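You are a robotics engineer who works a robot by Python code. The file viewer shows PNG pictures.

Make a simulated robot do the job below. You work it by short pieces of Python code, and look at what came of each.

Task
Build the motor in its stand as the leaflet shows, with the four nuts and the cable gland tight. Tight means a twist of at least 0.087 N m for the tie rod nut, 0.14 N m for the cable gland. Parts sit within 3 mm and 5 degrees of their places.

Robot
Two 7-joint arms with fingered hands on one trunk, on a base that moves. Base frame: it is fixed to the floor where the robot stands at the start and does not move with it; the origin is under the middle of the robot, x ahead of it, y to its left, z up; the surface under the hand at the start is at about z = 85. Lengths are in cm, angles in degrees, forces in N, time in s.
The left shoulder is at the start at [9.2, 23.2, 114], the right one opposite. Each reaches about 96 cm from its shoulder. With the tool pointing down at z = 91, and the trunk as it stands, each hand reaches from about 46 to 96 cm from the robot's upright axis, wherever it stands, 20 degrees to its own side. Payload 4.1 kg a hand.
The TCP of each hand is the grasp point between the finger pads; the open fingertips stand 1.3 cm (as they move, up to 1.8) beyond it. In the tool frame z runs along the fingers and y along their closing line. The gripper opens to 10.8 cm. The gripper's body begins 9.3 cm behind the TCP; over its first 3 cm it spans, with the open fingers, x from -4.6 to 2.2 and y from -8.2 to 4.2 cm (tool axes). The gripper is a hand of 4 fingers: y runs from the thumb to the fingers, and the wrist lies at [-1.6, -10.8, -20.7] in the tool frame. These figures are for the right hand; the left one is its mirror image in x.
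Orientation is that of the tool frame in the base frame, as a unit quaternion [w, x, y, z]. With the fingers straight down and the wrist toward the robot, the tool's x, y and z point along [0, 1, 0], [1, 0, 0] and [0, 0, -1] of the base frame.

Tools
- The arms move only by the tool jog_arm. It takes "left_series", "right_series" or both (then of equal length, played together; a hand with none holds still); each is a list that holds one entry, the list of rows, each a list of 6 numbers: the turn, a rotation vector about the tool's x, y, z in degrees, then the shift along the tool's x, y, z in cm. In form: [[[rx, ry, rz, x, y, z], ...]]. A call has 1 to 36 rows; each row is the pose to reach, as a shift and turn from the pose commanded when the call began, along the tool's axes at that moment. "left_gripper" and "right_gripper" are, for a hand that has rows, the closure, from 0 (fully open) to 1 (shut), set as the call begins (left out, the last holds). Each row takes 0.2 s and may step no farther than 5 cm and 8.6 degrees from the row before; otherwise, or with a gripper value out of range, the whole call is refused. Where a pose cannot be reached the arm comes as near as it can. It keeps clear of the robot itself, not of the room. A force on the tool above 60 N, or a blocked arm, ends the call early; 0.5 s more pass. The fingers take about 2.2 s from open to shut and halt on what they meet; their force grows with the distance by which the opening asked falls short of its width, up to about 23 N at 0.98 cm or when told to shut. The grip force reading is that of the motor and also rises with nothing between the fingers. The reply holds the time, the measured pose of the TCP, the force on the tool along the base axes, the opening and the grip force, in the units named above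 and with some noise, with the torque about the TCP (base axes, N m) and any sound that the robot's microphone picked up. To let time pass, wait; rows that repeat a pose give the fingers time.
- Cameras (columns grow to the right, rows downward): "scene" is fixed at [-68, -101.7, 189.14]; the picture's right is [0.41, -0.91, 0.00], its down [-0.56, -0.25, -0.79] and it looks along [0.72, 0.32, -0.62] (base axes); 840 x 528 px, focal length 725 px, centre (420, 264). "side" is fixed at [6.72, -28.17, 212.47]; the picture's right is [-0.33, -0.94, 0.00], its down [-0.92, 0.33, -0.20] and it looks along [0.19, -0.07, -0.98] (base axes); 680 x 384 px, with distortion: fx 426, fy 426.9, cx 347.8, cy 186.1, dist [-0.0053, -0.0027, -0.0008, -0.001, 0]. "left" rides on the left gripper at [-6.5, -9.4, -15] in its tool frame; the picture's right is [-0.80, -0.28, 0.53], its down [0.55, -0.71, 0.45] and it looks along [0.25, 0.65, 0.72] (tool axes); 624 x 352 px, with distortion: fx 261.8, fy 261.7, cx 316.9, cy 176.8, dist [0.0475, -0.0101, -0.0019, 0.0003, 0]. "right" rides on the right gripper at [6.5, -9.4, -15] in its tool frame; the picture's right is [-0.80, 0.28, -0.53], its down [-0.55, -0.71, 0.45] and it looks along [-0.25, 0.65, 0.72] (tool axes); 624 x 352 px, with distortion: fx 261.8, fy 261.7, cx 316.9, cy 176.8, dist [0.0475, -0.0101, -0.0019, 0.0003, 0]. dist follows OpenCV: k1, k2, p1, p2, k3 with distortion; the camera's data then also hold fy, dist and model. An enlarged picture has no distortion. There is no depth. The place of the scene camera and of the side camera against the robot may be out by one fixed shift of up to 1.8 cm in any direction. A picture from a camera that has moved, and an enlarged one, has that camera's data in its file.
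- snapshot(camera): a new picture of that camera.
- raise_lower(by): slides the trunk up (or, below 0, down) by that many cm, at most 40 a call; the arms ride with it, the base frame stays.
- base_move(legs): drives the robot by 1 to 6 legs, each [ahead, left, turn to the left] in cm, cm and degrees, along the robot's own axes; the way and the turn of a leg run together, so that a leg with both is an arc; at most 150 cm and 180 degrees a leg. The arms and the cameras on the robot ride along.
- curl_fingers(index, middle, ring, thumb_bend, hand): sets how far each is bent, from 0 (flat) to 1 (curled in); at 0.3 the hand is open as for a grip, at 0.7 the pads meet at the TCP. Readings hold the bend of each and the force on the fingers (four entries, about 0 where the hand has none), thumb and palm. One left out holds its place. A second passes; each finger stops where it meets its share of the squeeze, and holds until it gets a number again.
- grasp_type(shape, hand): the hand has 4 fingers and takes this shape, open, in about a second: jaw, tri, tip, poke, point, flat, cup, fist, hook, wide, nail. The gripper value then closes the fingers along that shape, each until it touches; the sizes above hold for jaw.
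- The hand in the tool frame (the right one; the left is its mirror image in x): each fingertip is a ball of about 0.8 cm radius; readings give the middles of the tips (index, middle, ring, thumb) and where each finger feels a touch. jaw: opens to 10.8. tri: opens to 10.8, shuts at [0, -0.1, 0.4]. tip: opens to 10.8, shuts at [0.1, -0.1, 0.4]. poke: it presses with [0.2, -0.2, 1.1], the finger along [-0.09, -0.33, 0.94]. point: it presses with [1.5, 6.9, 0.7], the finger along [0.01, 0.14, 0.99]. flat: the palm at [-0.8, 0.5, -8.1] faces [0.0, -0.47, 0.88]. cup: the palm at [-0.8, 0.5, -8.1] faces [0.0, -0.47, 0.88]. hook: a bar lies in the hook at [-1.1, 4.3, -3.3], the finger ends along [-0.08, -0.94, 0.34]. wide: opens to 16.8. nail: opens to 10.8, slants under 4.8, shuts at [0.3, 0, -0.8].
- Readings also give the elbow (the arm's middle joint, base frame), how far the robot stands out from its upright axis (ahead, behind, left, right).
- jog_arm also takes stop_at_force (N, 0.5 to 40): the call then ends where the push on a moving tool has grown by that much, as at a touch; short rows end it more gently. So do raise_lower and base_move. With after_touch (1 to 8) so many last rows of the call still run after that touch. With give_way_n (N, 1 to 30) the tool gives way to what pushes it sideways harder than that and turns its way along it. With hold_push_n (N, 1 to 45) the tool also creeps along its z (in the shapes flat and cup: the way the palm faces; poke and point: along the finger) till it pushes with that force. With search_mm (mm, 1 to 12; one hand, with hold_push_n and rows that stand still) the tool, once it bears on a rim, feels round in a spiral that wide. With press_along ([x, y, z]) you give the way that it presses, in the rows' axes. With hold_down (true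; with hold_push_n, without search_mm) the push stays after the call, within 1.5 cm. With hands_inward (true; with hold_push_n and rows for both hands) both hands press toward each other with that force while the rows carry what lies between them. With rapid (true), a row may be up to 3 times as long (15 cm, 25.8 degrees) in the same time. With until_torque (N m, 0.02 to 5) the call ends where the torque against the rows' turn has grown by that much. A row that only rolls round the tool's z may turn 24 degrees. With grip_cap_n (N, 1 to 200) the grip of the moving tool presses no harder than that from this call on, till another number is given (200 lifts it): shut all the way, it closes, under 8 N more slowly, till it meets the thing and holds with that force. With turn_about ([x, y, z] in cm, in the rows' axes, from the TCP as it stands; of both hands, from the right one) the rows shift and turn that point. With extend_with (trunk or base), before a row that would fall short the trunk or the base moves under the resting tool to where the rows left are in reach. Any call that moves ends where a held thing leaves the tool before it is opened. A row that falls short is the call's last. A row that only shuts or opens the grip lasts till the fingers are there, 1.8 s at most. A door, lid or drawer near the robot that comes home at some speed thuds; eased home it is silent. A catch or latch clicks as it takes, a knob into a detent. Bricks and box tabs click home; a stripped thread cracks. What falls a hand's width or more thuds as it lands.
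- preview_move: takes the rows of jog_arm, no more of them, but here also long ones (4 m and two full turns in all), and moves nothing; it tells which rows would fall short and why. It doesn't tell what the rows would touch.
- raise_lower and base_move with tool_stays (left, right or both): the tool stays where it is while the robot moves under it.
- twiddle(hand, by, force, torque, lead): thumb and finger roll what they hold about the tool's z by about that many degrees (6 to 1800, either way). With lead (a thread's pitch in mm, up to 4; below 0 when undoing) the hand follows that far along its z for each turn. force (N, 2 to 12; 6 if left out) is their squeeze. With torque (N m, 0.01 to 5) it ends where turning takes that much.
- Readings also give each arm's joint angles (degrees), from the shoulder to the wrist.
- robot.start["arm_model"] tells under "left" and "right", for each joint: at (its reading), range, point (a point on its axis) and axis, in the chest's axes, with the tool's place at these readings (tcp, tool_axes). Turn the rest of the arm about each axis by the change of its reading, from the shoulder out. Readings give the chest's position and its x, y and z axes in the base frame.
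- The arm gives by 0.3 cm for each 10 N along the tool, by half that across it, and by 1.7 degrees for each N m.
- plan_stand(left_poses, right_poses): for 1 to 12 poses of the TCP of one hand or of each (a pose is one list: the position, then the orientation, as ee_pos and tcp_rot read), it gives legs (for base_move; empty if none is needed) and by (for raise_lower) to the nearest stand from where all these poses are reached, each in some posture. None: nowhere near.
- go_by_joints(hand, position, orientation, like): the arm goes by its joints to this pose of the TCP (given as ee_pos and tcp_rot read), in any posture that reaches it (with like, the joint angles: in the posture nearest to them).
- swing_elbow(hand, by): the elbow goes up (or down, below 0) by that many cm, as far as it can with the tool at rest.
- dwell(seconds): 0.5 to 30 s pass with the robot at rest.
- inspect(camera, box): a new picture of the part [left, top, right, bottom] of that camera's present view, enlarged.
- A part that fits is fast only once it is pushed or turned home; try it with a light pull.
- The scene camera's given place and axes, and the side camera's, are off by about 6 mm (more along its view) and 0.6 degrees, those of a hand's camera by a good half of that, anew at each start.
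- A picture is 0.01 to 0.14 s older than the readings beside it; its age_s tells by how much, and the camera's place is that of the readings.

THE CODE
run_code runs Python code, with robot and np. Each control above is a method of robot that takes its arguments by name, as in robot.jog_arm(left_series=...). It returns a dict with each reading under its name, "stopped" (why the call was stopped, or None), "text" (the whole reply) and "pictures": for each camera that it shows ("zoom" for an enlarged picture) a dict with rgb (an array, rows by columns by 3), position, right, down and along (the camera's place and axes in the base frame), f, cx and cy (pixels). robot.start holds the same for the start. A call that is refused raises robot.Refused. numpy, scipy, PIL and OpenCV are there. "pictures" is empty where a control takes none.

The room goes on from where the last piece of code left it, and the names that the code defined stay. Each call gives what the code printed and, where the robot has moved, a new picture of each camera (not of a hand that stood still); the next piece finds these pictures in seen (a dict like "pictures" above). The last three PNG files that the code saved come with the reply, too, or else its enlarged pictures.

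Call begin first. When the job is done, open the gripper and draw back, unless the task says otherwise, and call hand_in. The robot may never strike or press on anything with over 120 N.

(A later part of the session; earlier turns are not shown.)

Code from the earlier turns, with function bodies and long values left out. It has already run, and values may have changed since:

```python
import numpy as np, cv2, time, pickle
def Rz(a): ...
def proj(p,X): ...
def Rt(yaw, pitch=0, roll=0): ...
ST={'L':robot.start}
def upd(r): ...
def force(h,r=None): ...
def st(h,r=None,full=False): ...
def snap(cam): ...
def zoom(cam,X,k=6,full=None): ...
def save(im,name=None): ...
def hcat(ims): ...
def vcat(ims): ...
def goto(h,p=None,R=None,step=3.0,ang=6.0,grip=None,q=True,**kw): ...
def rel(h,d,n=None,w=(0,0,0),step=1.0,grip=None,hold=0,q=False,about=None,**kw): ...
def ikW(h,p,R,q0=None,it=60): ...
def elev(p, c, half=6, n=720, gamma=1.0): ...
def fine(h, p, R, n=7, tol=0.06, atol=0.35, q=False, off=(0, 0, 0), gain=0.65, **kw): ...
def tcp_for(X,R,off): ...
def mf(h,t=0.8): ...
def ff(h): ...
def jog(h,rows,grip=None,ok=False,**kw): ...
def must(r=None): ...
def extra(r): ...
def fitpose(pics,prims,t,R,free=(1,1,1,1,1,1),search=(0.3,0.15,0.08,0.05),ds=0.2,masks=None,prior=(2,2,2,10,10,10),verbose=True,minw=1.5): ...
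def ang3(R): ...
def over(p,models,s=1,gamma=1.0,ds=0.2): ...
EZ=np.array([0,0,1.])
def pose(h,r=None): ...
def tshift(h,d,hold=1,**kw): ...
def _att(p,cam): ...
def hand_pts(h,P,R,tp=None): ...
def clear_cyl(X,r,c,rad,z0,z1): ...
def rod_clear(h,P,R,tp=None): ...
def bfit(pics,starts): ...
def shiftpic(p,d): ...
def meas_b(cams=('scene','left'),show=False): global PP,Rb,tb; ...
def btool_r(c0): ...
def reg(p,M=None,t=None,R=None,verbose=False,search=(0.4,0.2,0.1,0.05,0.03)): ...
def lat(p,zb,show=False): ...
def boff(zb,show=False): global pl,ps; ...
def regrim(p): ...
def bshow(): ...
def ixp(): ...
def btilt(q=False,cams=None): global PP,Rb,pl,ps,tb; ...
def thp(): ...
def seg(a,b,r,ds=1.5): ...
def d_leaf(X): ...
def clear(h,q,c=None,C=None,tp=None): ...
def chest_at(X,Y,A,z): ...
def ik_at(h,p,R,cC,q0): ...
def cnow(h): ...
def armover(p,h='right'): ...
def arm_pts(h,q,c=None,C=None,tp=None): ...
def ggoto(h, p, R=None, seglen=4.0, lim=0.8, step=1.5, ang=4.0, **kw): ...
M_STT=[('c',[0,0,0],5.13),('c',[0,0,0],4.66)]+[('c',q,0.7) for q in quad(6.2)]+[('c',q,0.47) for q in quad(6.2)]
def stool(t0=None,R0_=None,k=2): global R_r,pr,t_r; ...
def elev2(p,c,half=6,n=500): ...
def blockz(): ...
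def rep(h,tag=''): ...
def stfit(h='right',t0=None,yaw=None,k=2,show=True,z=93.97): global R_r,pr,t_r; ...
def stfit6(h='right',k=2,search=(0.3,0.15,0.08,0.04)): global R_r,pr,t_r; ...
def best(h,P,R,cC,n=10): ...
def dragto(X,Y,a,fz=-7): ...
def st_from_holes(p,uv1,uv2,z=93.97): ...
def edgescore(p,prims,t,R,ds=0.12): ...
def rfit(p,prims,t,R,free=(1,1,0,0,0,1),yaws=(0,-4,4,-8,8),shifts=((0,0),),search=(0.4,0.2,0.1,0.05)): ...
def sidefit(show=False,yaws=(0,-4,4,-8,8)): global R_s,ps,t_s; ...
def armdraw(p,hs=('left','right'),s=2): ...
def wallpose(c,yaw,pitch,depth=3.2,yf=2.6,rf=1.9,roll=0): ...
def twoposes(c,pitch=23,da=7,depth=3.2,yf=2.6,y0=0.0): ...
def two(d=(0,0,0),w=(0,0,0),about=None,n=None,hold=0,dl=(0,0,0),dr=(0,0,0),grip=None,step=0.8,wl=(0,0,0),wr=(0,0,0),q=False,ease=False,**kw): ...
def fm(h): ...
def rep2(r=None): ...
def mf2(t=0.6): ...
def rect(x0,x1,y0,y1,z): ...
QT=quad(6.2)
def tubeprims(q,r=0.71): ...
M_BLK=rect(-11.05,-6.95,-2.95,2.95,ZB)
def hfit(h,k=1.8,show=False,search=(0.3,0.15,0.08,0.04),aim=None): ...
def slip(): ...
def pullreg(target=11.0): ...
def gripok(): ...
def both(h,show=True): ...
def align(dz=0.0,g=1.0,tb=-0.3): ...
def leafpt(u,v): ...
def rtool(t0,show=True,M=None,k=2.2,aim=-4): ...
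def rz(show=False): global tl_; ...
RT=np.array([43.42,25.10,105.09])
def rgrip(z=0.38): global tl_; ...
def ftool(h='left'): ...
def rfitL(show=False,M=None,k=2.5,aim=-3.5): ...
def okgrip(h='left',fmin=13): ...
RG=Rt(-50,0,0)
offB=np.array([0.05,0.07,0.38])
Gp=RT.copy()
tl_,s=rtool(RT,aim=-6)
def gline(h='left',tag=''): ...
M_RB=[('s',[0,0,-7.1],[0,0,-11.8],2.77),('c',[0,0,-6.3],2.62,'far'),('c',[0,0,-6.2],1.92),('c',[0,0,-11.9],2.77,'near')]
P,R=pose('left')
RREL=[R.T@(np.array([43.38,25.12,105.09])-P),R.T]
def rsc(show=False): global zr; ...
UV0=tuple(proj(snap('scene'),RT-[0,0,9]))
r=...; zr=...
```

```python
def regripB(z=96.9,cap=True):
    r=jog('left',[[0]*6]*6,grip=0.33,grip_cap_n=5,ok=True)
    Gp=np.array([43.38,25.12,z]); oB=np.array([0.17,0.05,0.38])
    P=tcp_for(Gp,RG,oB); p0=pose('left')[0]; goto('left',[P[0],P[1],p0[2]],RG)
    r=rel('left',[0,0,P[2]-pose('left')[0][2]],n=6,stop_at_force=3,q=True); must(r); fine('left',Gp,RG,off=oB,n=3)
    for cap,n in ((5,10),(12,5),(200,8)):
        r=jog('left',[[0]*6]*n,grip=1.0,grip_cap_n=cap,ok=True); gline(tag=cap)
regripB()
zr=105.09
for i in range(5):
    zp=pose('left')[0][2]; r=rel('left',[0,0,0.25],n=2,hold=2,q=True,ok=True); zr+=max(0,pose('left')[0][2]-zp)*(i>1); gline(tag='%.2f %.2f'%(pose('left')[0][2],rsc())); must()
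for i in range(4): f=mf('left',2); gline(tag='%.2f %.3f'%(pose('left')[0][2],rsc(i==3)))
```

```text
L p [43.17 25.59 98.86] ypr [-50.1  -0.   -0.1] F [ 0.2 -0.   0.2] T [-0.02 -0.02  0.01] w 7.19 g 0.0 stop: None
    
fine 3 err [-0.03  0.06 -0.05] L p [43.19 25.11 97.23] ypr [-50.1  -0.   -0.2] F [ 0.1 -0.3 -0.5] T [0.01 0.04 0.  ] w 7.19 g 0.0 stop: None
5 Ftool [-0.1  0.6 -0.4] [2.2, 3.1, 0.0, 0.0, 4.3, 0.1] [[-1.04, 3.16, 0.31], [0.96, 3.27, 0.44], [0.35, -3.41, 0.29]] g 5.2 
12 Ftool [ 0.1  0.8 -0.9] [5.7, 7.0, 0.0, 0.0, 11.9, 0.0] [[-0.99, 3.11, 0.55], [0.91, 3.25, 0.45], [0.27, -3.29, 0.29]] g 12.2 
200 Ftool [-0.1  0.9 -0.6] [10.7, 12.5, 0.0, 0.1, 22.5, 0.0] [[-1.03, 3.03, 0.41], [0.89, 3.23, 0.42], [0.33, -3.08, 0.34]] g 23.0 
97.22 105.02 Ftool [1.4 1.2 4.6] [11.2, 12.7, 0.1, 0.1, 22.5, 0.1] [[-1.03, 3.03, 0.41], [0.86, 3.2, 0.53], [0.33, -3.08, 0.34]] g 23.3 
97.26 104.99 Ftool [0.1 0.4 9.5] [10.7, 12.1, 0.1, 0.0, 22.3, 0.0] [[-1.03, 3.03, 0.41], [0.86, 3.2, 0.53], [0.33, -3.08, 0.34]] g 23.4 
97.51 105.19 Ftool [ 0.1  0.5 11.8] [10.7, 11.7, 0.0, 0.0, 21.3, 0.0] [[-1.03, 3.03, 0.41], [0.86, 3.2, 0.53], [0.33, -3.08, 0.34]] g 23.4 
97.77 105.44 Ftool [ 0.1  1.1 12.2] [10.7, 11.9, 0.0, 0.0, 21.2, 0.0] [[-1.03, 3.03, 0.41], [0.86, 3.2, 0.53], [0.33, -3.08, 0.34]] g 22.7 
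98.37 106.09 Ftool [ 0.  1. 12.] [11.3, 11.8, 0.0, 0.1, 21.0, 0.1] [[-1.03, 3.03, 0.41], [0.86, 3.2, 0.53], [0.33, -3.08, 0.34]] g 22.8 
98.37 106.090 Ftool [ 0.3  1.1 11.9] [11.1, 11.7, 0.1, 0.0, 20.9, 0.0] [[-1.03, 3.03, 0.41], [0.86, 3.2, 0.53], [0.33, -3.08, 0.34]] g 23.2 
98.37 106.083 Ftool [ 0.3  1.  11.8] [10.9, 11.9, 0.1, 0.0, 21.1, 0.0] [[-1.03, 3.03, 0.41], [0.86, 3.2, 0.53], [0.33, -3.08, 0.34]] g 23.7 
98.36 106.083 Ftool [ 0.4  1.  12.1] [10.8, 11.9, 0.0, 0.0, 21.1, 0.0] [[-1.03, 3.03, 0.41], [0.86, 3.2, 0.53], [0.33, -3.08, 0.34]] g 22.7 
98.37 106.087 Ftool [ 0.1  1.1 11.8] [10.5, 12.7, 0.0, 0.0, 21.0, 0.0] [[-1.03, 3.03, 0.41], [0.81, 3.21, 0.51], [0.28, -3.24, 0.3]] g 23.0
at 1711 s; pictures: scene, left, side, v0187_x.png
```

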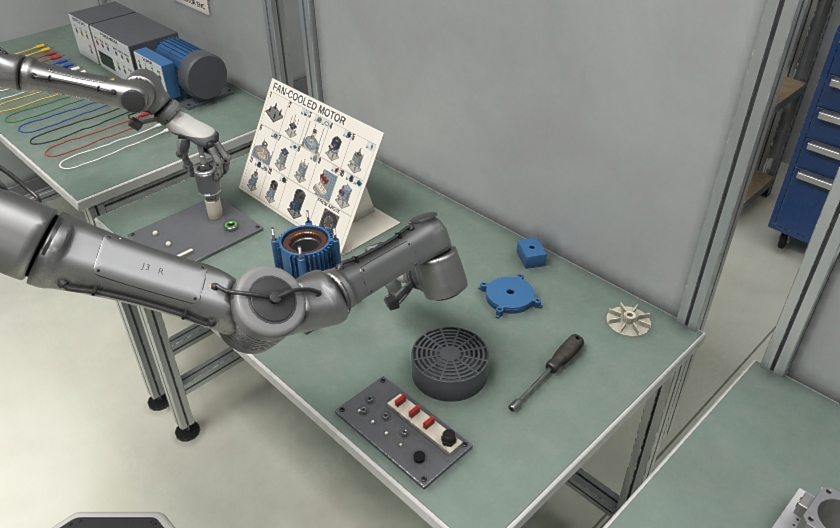

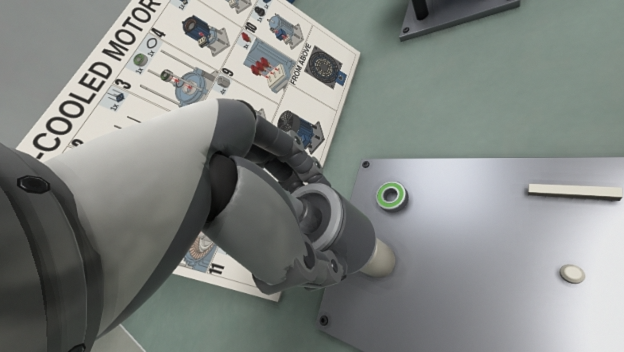

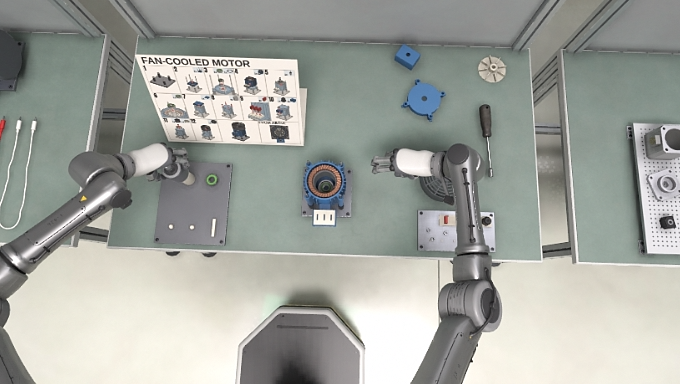

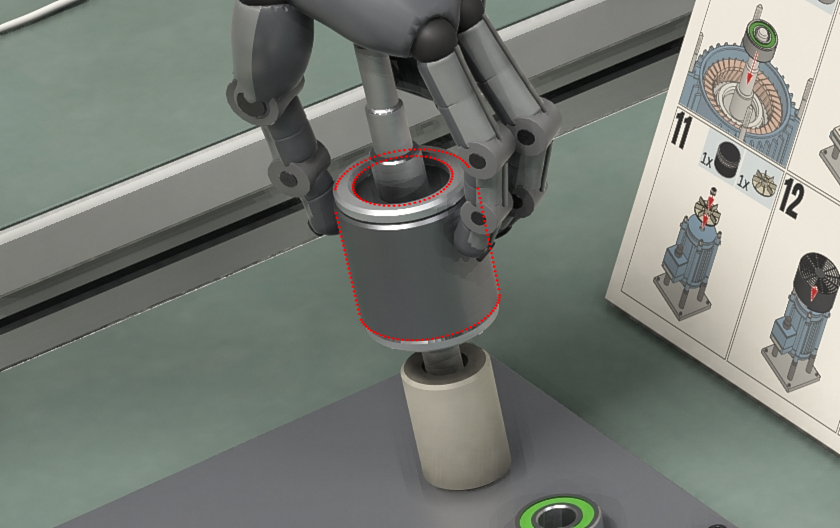

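```python
for i in range(6):
    rel('left',[0,0,0.8],n=2,q=True,ok=True); rel('left',[0,0,-0.8],n=2,q=True,ok=True)
    f=mf('left',8); gline(tag='%.2f %.3f'%(pose('left')[0][2],rsc()))
    if f[2]>-9: break
```

```text
98.46 106.026 Ftool [-0.1  1.3 12.2] [11.3, 12.8, 0.0, 0.1, 22.0, 0.1] [[-0.98, 2.96, 0.55], [0.88, 3.18, 0.55], [0.32, -3.17, 0.31]] g 22.8 
98.37 106.123 Ftool [-0.2  1.6 12.5] [11.2, 12.7, 0.0, 0.0, 21.9, 0.0] [[-0.98, 2.96, 0.55], [0.88, 3.18, 0.55], [0.32, -3.17, 0.31]] g 22.9 
98.60 106.060 Ftool [ 0.2  1.4 12.1] [12.2, 12.0, 0.1, 0.0, 21.5, 0.1] [[-0.91, 3.01, 0.46], [0.88, 3.18, 0.55], [0.32, -3.17, 0.31]] g 23.5 
98.39 106.093 Ftool [-0.1  1.3 12. ] [11.3, 11.2, 0.0, 0.1, 20.8, 0.1] [[-0.91, 3.01, 0.46], [0.96, 3.2, 0.46], [0.32, -3.17, 0.31]] g 23.5 
98.51 106.082 Ftool [ 0.1  1.1 12.1] [10.2, 11.6, 0.1, 0.0, 20.9, 0.0] [[-1.13, 2.91, 0.52], [0.89, 3.13, 0.49], [0.32, -3.17, 0.31]] g 22.9 
98.55 106.115 Ftool [ 0.1  0.8 12. ] [11.7, 11.8, 0.1, 0.0, 21.4, 0.0] [[-1.06, 3.01, 0.42], [0.89, 3.13, 0.49], [0.32, -3.17, 0.31]] g 22.8
at 1770 s; pictures: scene, side, 3804_zoom.png, 3808_zoom.png, 3812_zoom.png
```

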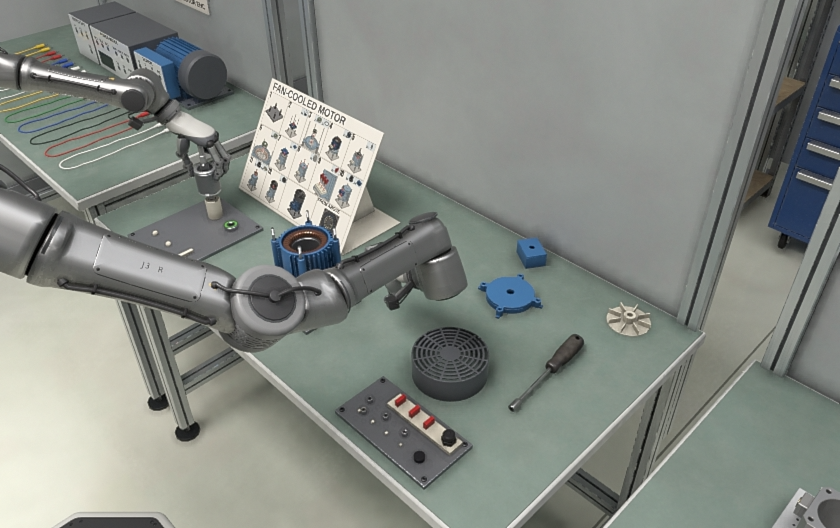

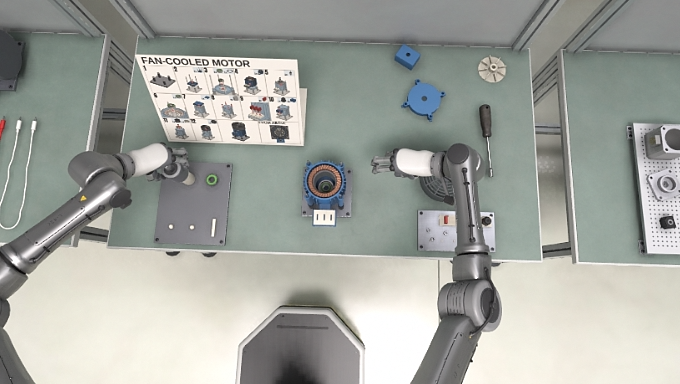

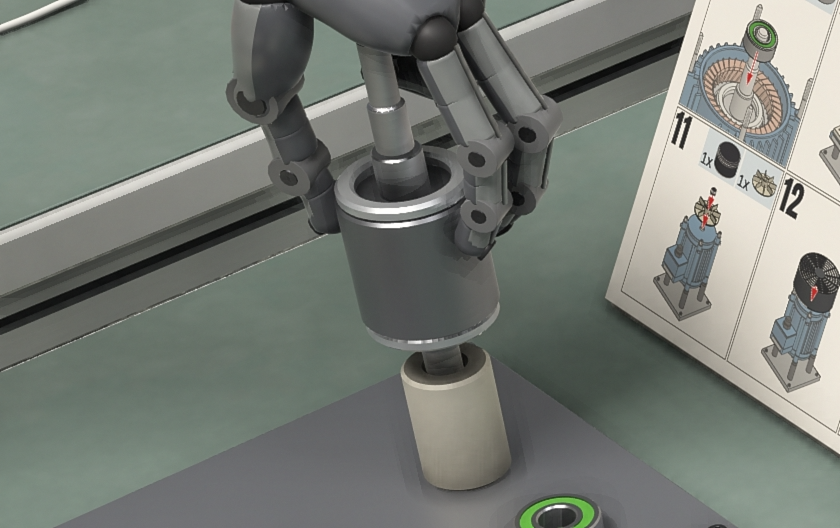

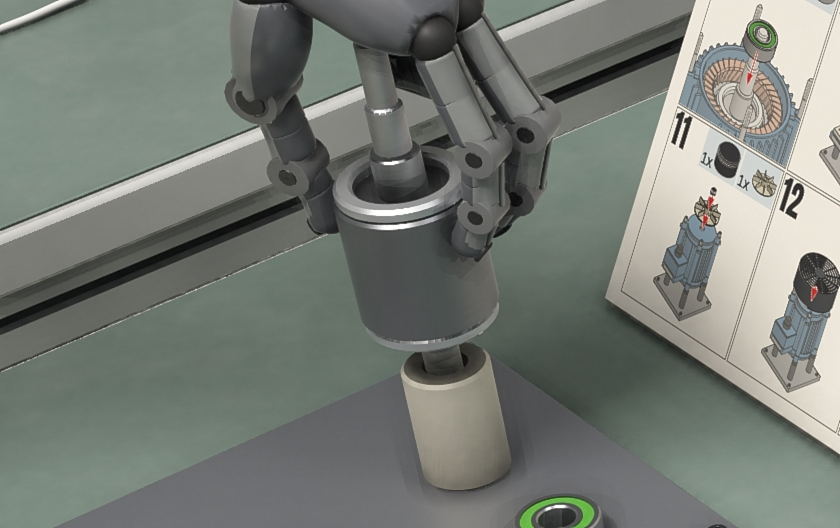

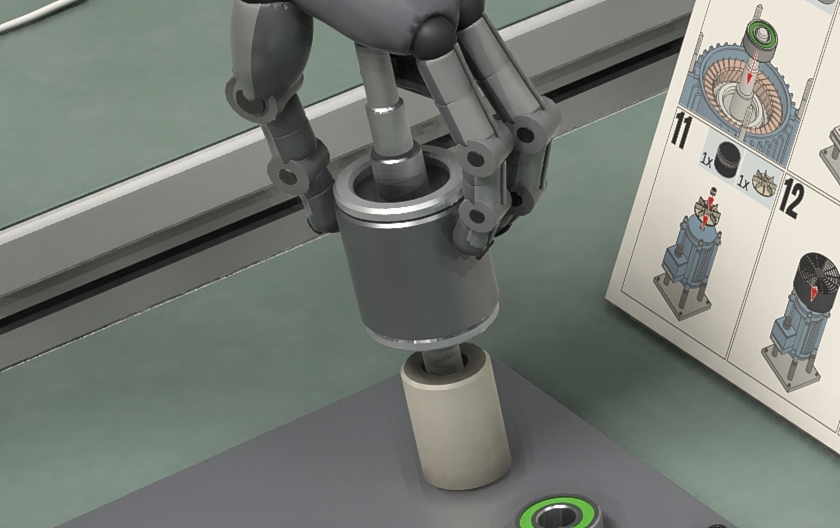

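```python
def ease(h,d,n,w=(0,0,0),**kw):
    p0,Ra=pose(h); dl=Ra.T@np.array(d,float); wl=Ra.T@np.array(w,float)
    s=0.5-0.5*np.cos(np.pi*np.arange(1,n+1)/n); r=jog(h,[np.r_[wl*x,dl*x] for x in s],**kw); return r
ggoto('right',[47,-35,108],Rt(80,15),seglen=12,step=3)
for i in range(3):
    ease('left',[0,0,1.8],4); gline(tag='%.2f'%pose('left')[0][2])
p=zoom('scene',np.array([43.4,25.1,98]),6); save(elev(p,np.array([43.4,25.1,98]),half=7,n=800))
P,R=pose('left'); q,e,m,PP=ikW('left',[40.84,-16.85,118],R); print(q,e,m,clear('left',q))
q,e,m,PP=ikW('left',[40.84,-16.85,102],R,q); print(q,e,m,clear('left',q))
```

```text
R p [ 46.98 -34.96 108.16] ypr [79.9 15.1  0. ] F [-0.7 -0.5  0.7] T [ 0.01  0.01 -0.01] w 5.28 g 0.0 stop: None
right {'leafA': 40.5, 'leafH': 27.4, 'wall': 39.7, 'table': 28.7, 'motor': 24.3, 'rotor': 66.2} elb [ 10.6 -52.4 127.3]
100.38 Ftool [ 0.1  0.8 12. ] [10.8, 12.4, 0.0, 0.1, 22.0, 0.0] [[-0.92, 2.88, 0.46], [0.89, 3.13, 0.49], [0.31, -3.32, 0.42]] g 23.2 
102.10 Ftool [ 0.1  0.8 12. ] [11.2, 12.7, 0.0, 0.0, 22.1, 0.0] [[-0.92, 2.88, 0.46], [0.81, 3.22, 0.47], [0.31, -3.32, 0.42]] g 23.0 
103.74 Ftool [ 0.1  0.8 12. ] [10.8, 12.4, 0.0, 0.0, 22.3, 0.0] [[-0.92, 2.88, 0.46], [0.81, 3.22, 0.47], [0.31, -3.32, 0.42]] g 23.2 
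[ 80.124  29.25  -76.708  98.435  58.699 -56.366  43.455] 2.3326407707373473e-14 45.565223083899 {'leafA': 35.4, 'leafH': 26.8, 'wall': 44.4, 'table': 40.8, 'motor': 25.1, 'rotor': 30.6}
[ 67.335  22.56  -83.489  87.39   44.794 -46.049  43.168] 4.1137780102154216e-14 45.56024953276794 {'leafA': 27.4, 'leafH': 19.4, 'wall': 44.4, 'table': 24.8, 'motor': 9.1, 'rotor': 22.8}
at 1776 s; pictures: scene, right, left, side, v0188_x.png
```

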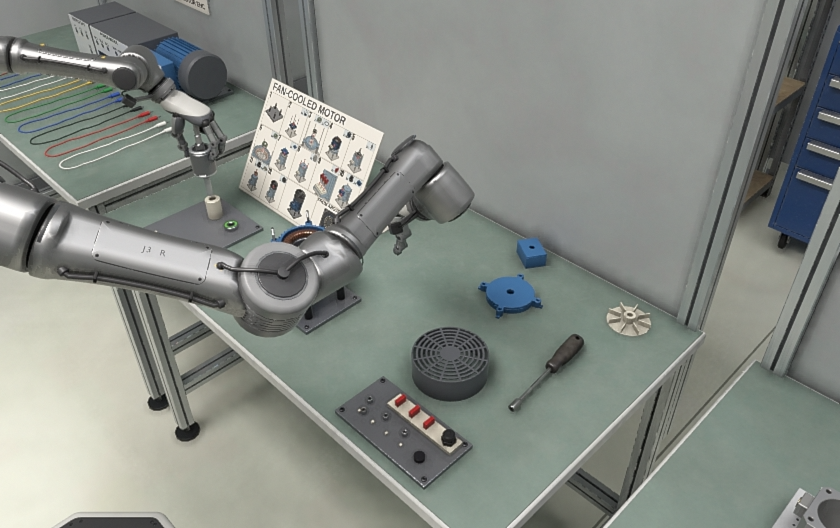

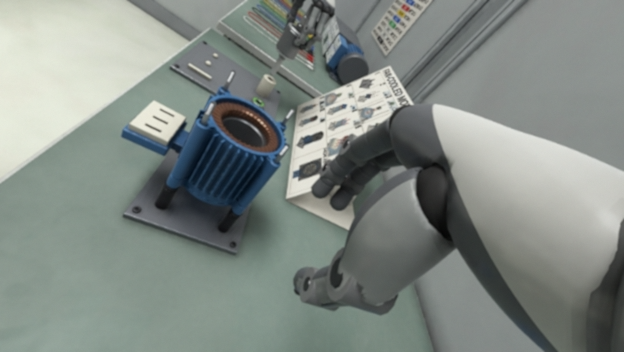

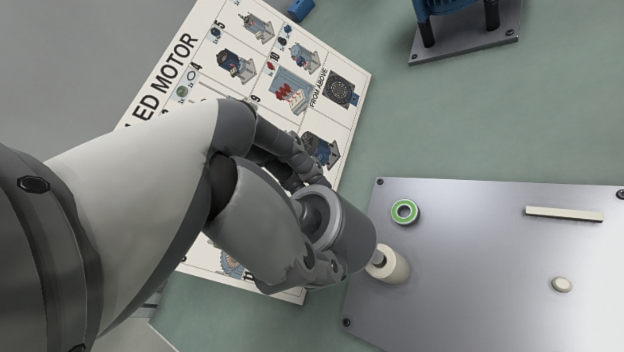

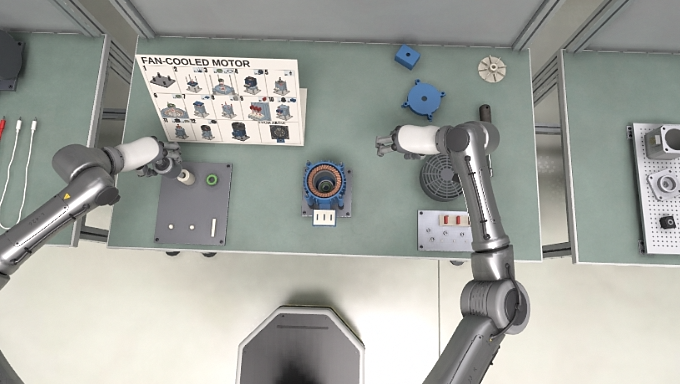

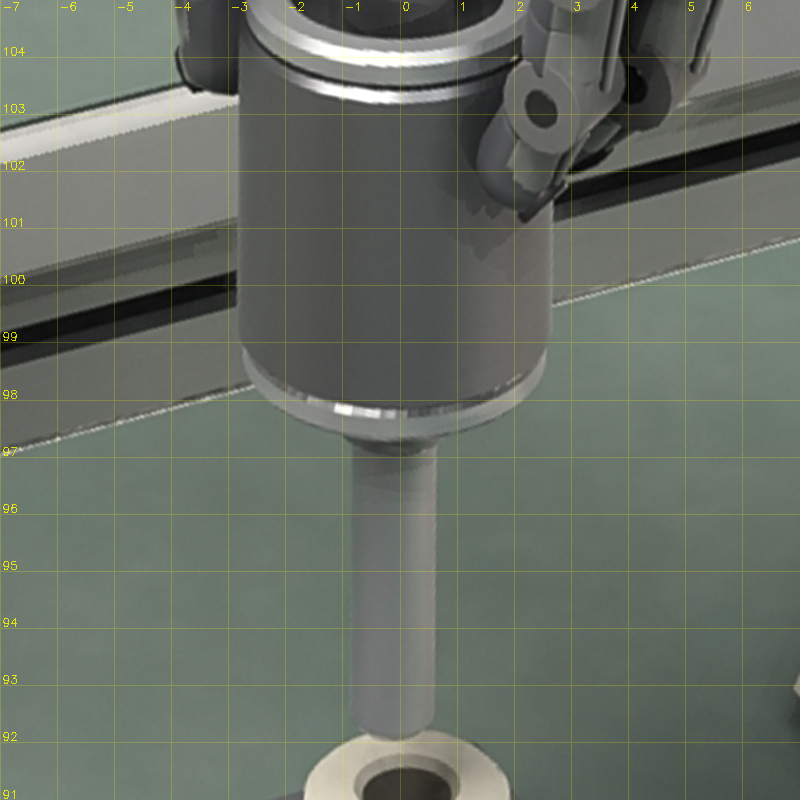

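```python
P,R=pose('left')
ease('left',[0,0,117.6-P[2]],14); gline(tag='up')
assert force('left')[2]<-9
P,R=pose('left'); tgt=np.array([40.84,-16.85,0])-R@np.array([0.17,0.05,0]); d=tgt-P; d[2]=0
ease('left',d,28); gline(tag='over'); st('left')
M_RL=[('s',[0,0,-7.3],[0,0,-11.8],2.77),('s',[0,0,-14.1],[0,0,-18.95],0.745),('c',[0,0,-19.07],0.72,'near'),('c',[0,0,-12.55],2.6,'near')]
STOP=np.array([40.84,-16.85,101.38])
P,R=pose('left'); tR=P+R@np.array([0.17,0.05,0])+7.75*EZ
pr=zoom('right',STOP+[0,0,6],2.2); ts_,Rs_=fitpose([pr],M_STT,STOP,Rz(-0.4),free=(1,1,1,0,0,0),search=(0.4,0.2,0.1,0.05),ds=0.12,prior=(.3,.3,.3,1,1,1))
t1,R1=fitpose([pr],M_RL,tR,np.eye(3),free=(1,1,1,1,1,0),search=(0.5,0.25,0.1,0.05),ds=0.12,prior=(.3,.3,.3,2,2,2))
save(over(pr,[(M_STT,ts_,Rs_),(M_RL,t1,R1)],s=1.5))
```

```text
up Ftool [ 0.1  0.8 12. ] [10.5, 12.1, 0.0, 0.1, 21.8, 0.1] [[-0.92, 2.88, 0.46], [0.81, 3.22, 0.47], [0.31, -3.32, 0.42]] g 23.0 
over Ftool [ 0.1  0.8 12. ] [10.1, 11.6, 0.1, 0.1, 20.9, 0.0] [[-0.92, 2.88, 0.46], [0.85, 3.2, 0.55], [0.31, -3.32, 0.42]] g 22.9 
L p [ 40.29 -16.85 117.79] ypr [-50.    0.2  -0. ] F [  0.   -0.1 -12.4] T [-0.05  0.04 -0.04] w 4.16 g 22.9 stop: None
fit t [ 40.81 -17.15 101.71] yaw/tilt [-0.4  0.   0. ] inliers 362/733
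fit t [ 40.96 -15.39 125.22] yaw/tilt [-0.12  2.48  3.05] inliers 135/202
at 1786 s; pictures: scene, left, side, v0189_x.png
```

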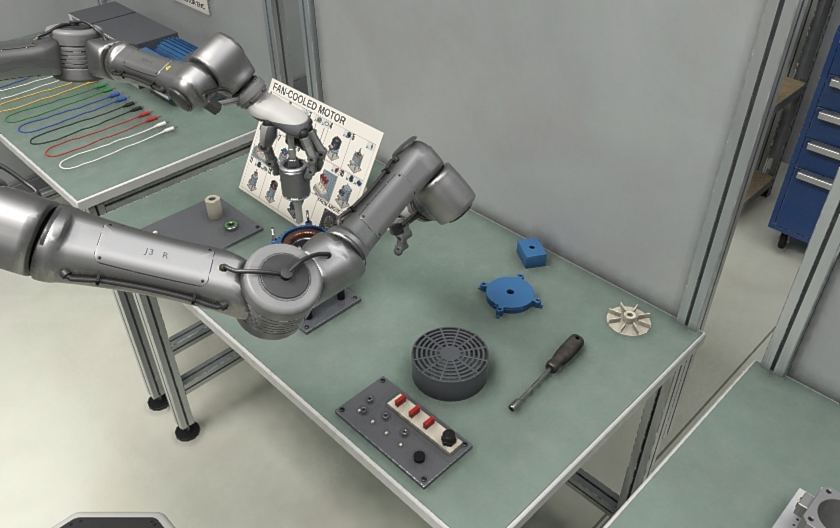

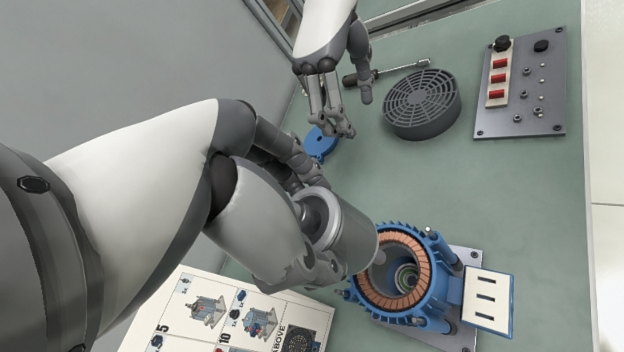

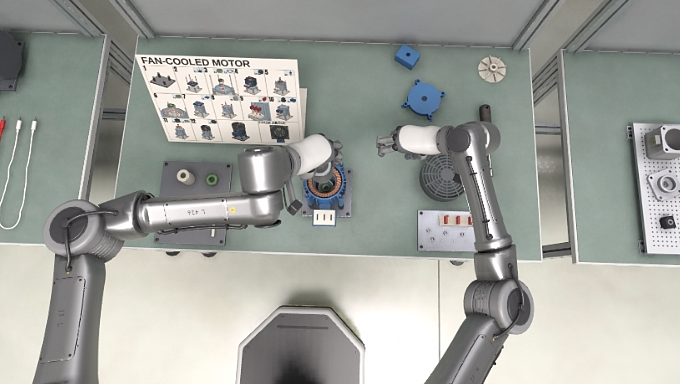

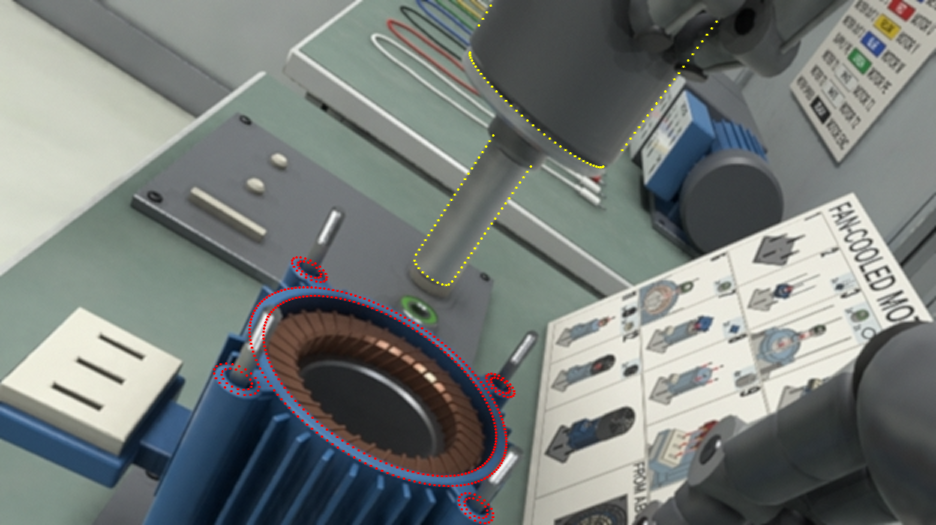

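```python
M_STR=M_STT+[('s',q+0.3*EZ,q+2.9*EZ,0.29) for q in QT]
def regS(p,M=None,t=None,verbose=False):
    return reg(p,M_STR if M is None else M,STOP if t is None else t,Rz(-0.4),verbose=verbose)
M_RLL=[('s',[0,0,-7.3],[0,0,-11.8],2.77),('c',[0,0,-6.3],2.62,'far'),('c',[0,0,-6.2],1.92),('c',[0,0,-11.9],2.77,'near'),('s',[0,0,-17.6],[0,0,-18.95],0.745),('c',[0,0,-19.07],0.72,'near')]
M_RS=[('s',[0,0,-7.3],[0,0,-11.8],2.77),('s',[0,0,-14.1],[0,0,-16.5],0.745),('c',[0,0,-6.2],1.92),('c',[0,0,-12.55],2.6,'near'),('s',[0,0,-2.0],[0,0,-2.7],0.6),('s',[0,0,-3.1],[0,0,-4.7],0.745)]
def rmeas(show=True):
    P,R=pose('left'); tR=P+R@RREL[0]; R0_=R@RREL[1]
    ps=[regS(zoom('right',STOP+[0,0,5],2.0),verbose=True),regS(zoom('left',STOP+[0,0,3],2.0),verbose=True),regS(zoom('scene',STOP+[0,0,6],6),verbose=True)]
    t1,R1=fitpose(ps,{0:M_RL,1:M_RLL,2:M_RS},tR,R0_,free=(1,1,1,1,1,0),search=(0.5,0.25,0.1,0.05),ds=0.1,prior=(.5,.5,.5,3,3,3))
    RREL[0]=R.T@(t1-P); RREL[1]=R.T@R1
    tip=t1-19.15*R1@EZ; bb=t1-12.0*R1@EZ; print(' tip',np.round(tip-STOP,2),'body bottom',np.round(bb-STOP,2),'tilt',np.round(ang3(R1)[1:],2))
    if show: save(vcat([hcat([over(p,[(M_STR,STOP,Rz(-0.4)),(M,t1,R1)],s=s_,ds=0.3) for p,M,s_ in zip(ps[:2],(M_RL,M_RLL),(1.4,1.4))]),over(ps[2],[(M_STR,STOP,Rz(-0.4)),(M_RS,t1,R1)],ds=0.3)]))
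    return t1,R1
P,R=pose('left'); RREL=[R.T@(R@np.array([0.17,0.05,0])+7.6*EZ),R.T]
ease('left',[0.35,0,-5.5],8); gline()
t1,R1=rmeas()
```

```text
Ftool [ 0.1  0.8 12. ] [9.3, 11.9, 0.0, 0.1, 20.6, 0.0] [[-0.94, 2.82, 0.52], [0.85, 3.2, 0.55], [0.31, -3.32, 0.42]] g 23.0 
reg right [ 0.03  0.29 -0.34]
reg left [ 0.03 -0.02 -0.53]
reg scene [-0.09 -0.05 -0.13]
fit t [ 41.41 -16.22 119.4 ] yaw/tilt [-0.05  2.63  1.89] inliers 474/1063
 tip [-0.3  0.  -1.1] body bottom [0.02 0.24 6.04] tilt [2.63 1.89]
at 1788 s; pictures: scene, left, side, v0190_x.png
```

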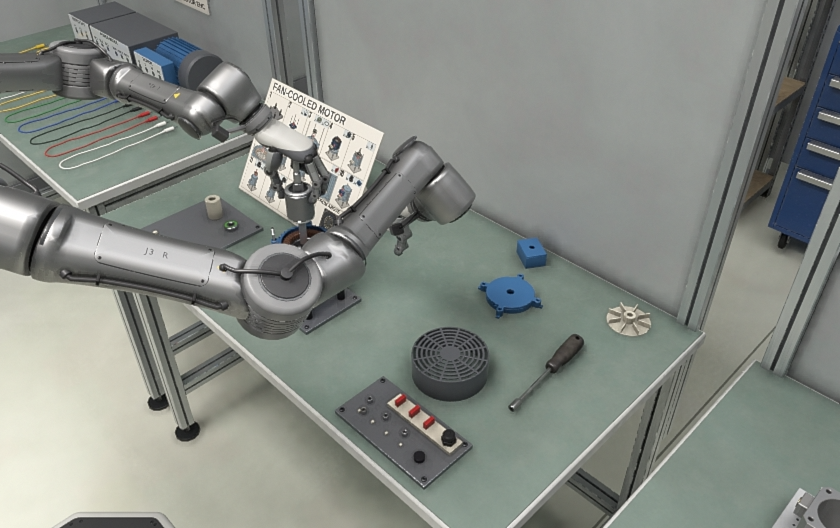

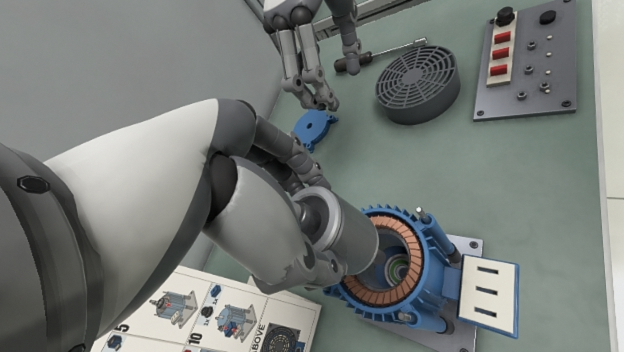

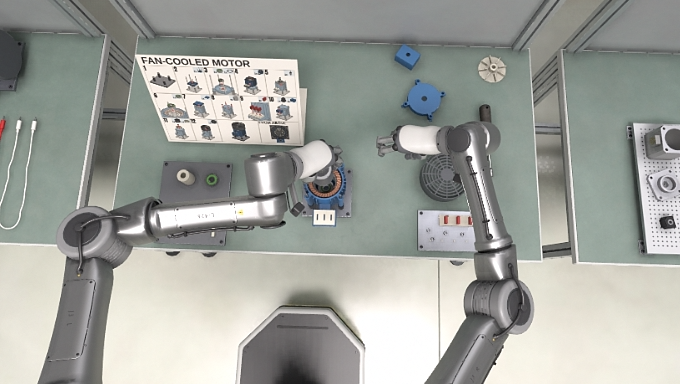

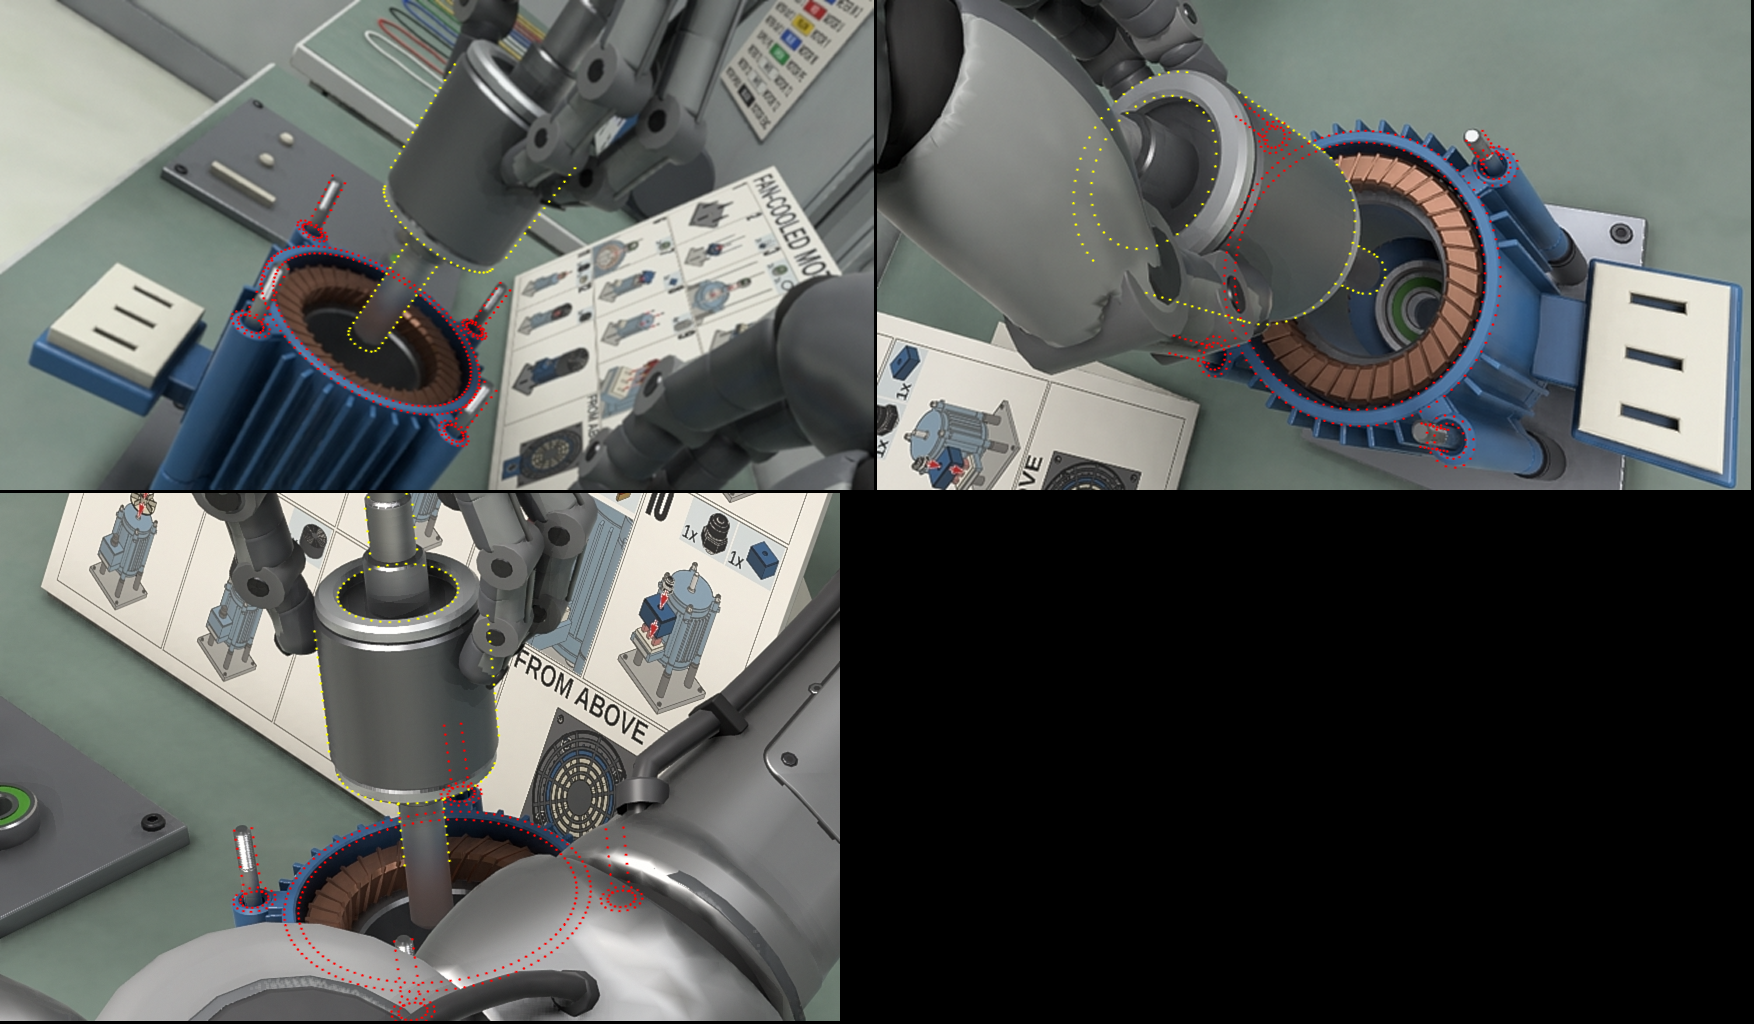

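```python
M_STL=[('c',[0,0,0],5.13,'near'),('c',[0,0,0],4.66,'near')]+[x for q in QT[1:3] for x in (('c',q,0.68),('s',q+0.5*EZ,q+2.9*EZ,0.29))]+M_BLK
M_STRr=M_STR+M_BLK
def rmeas(show=True,dz=5,scene=True):
    P,R=pose('left'); tR=P+R@RREL[0]; R0_=R@RREL[1]
    ps=[regS(zoom('right',STOP+[-2,0,dz-1],1.8),M_STRr,verbose=True),regS(zoom('left',STOP+[-2,0,dz-3],1.7),M_STL,verbose=True)]
    if scene: ps.append(regS(zoom('scene',STOP+[0,0,dz+1],6),verbose=True))
    t1,R1=fitpose(ps,{0:M_RL,1:M_RLL,2:M_RS},tR,R0_,free=(1,1,1,1,1,0),search=(0.4,0.2,0.1,0.05),ds=0.1,prior=(.5,.5,.5,3,3,3))
    RREL[0]=R.T@(t1-P); RREL[1]=R.T@R1
    tip=t1-19.15*R1@EZ; bb=t1-12.0*R1@EZ; print(' tip',np.round(tip-STOP,2),'body bottom',np.round(bb-STOP,2),'tilt',np.round(ang3(R1)[1:],2))
    if show: save(hcat([over(p,[(Ms,STOP,Rz(-0.4)),(M,t1,R1)],s=1.5,ds=0.3) for p,M,Ms in zip(ps[:2],(M_RL,M_RLL),(M_STRr,M_STL))]))
    return t1,R1
def rcorr(t1,R1,dz,g=1.0):
    a=ang3(R1); ctr=t1-15*R1@EZ; d=(STOP-ctr)*g; d[2]=dz
    rel('left',d,w=np.array([a[2],-a[1],0])*g,about=ctr,n=4,hold=1,q=True); gline()
t1,R1=rmeas(False); rcorr(t1,R1,-1.0); t1,R1=rmeas()
```

```text
reg right [-0.01  0.12 -0.21]
reg left [-0.11  0.09  0.02]
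reg scene [-0.09 -0.05 -0.13]
fit t [ 41.44 -16.2  119.41] yaw/tilt [-0.05  2.8   1.92] inliers 449/1064
 tip [-0.33  0.   -1.09] body bottom [0.02 0.24 6.05] tilt [2.8  1.92]
 Ftool [-0.6  0.7 12. ] [9.4, 11.9, 0.0, 0.0, 20.6, 0.1] [[-0.94, 2.82, 0.52], [0.85, 3.2, 0.55], [0.31, -3.32, 0.42]] g 23.0 
reg right [-0.02  0.12 -0.21]
reg left [-0.05  0.23  0.02]
reg scene [0.05 0.04 0.09]
fit t [ 40.9  -16.91 118.7 ] yaw/tilt [-0.11  0.56 -0.01] inliers 383/1078
 tip [-0.12 -0.06 -1.83] body bottom [-0.05 -0.06  5.32] tilt [ 0.56 -0.01]
at 1790 s; pictures: scene, left, side, v0191_x.png
```

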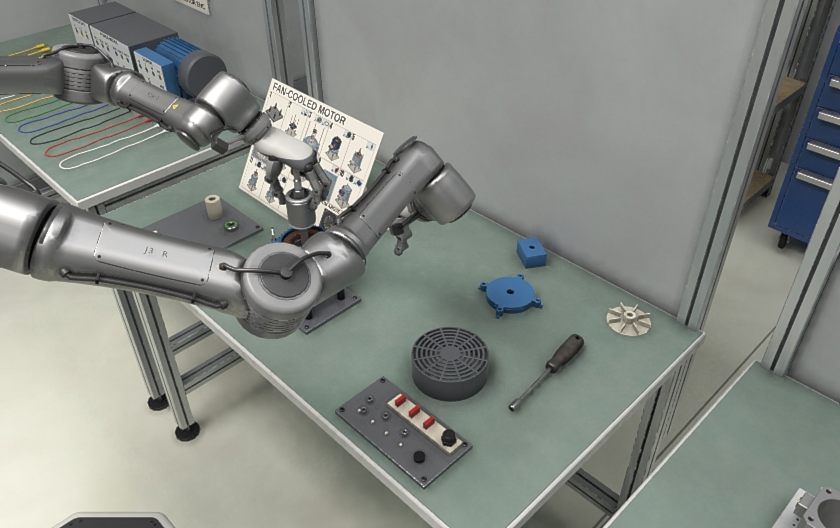

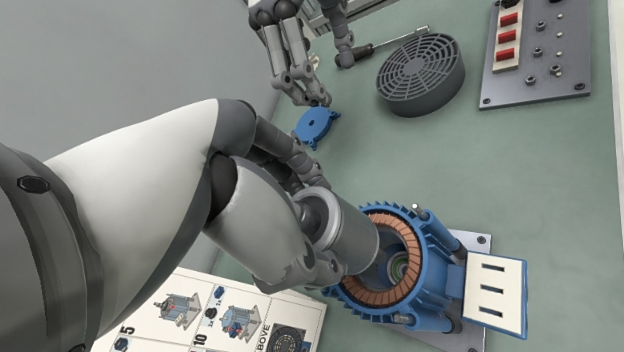

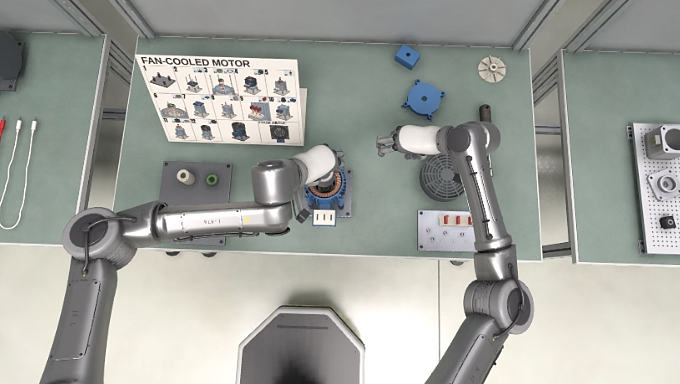

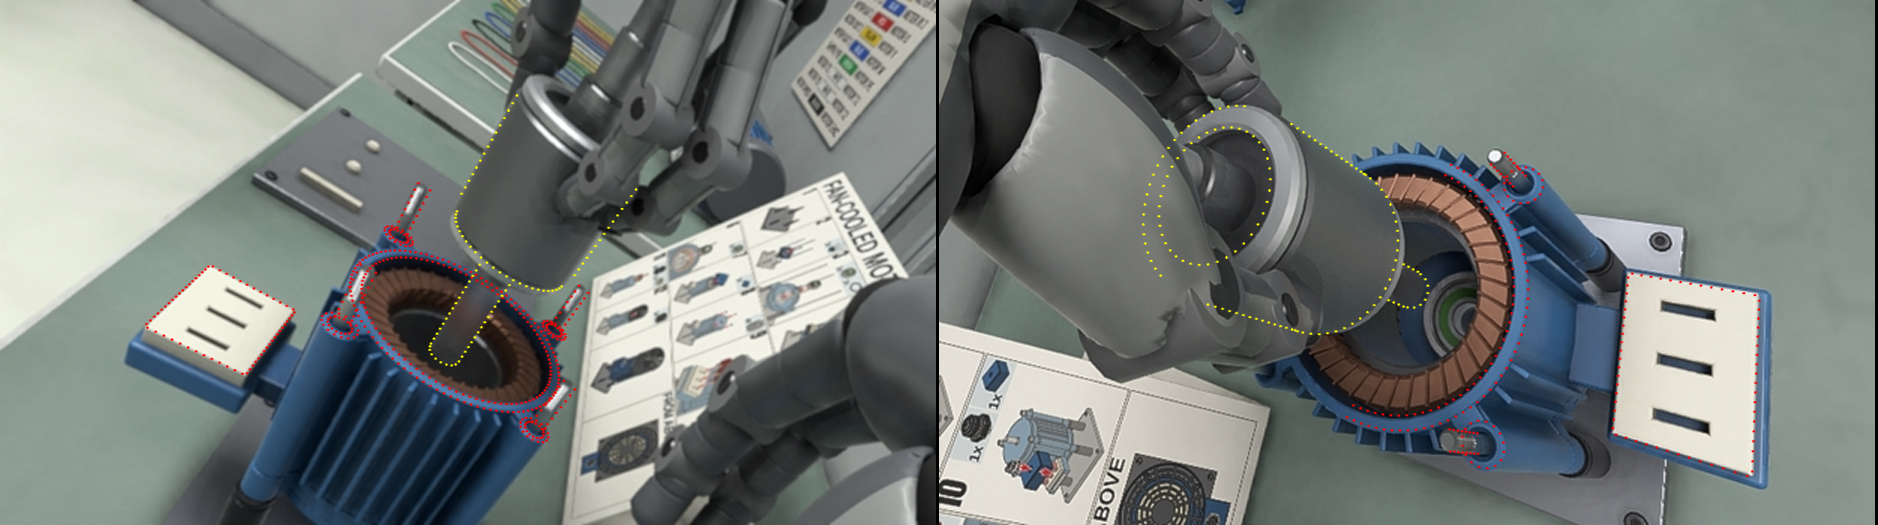

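```python
rcorr(t1,R1,-3.0); r=rel('left',[0,0,-2.9],n=6,q=True); gline()
M_RL_=M_RL; M_RL=[('s',[0,0,-7.3],[0,0,-11.0],2.77),('c',[0,0,-6.3],2.62,'far'),('c',[0,0,-6.2],1.92),('s',[0,0,-0.3],[0,0,-2.7],0.6),('s',[0,0,-3.1],[0,0,-4.7],0.745)]
M_RLL=M_RLL[:4]; M_RS=[M_RS[0],M_RS[2],M_RS[4],M_RS[5]]
t1,R1=rmeas(dz=3)
```

```text
Ftool [-0.7  0.7 12. ] [9.3, 11.9, 0.1, 0.0, 20.6, 0.1] [[-0.94, 2.82, 0.52], [0.85, 3.2, 0.55], [0.31, -3.32, 0.42]] g 23.4 
 Ftool [-0.7  0.7 12. ] [9.3, 11.9, 0.0, 0.1, 20.6, 0.1] [[-0.94, 2.82, 0.52], [0.85, 3.2, 0.55], [0.31, -3.32, 0.42]] g 23.1 
reg right [-0.04  0.13 -0.19]
reg left [ 0.01  0.18 -0.1 ]
reg scene [0.02 0.02 0.03]
fit t [ 40.71 -16.86 112.7 ] yaw/tilt [-0.12 -0.19 -0.18] inliers 290/974
 tip [-0.07  0.05 -7.83] body bottom [-0.09  0.03 -0.68] tilt [-0.19 -0.18]
at 1793 s; pictures: scene, left, side, v0192_x.png
```

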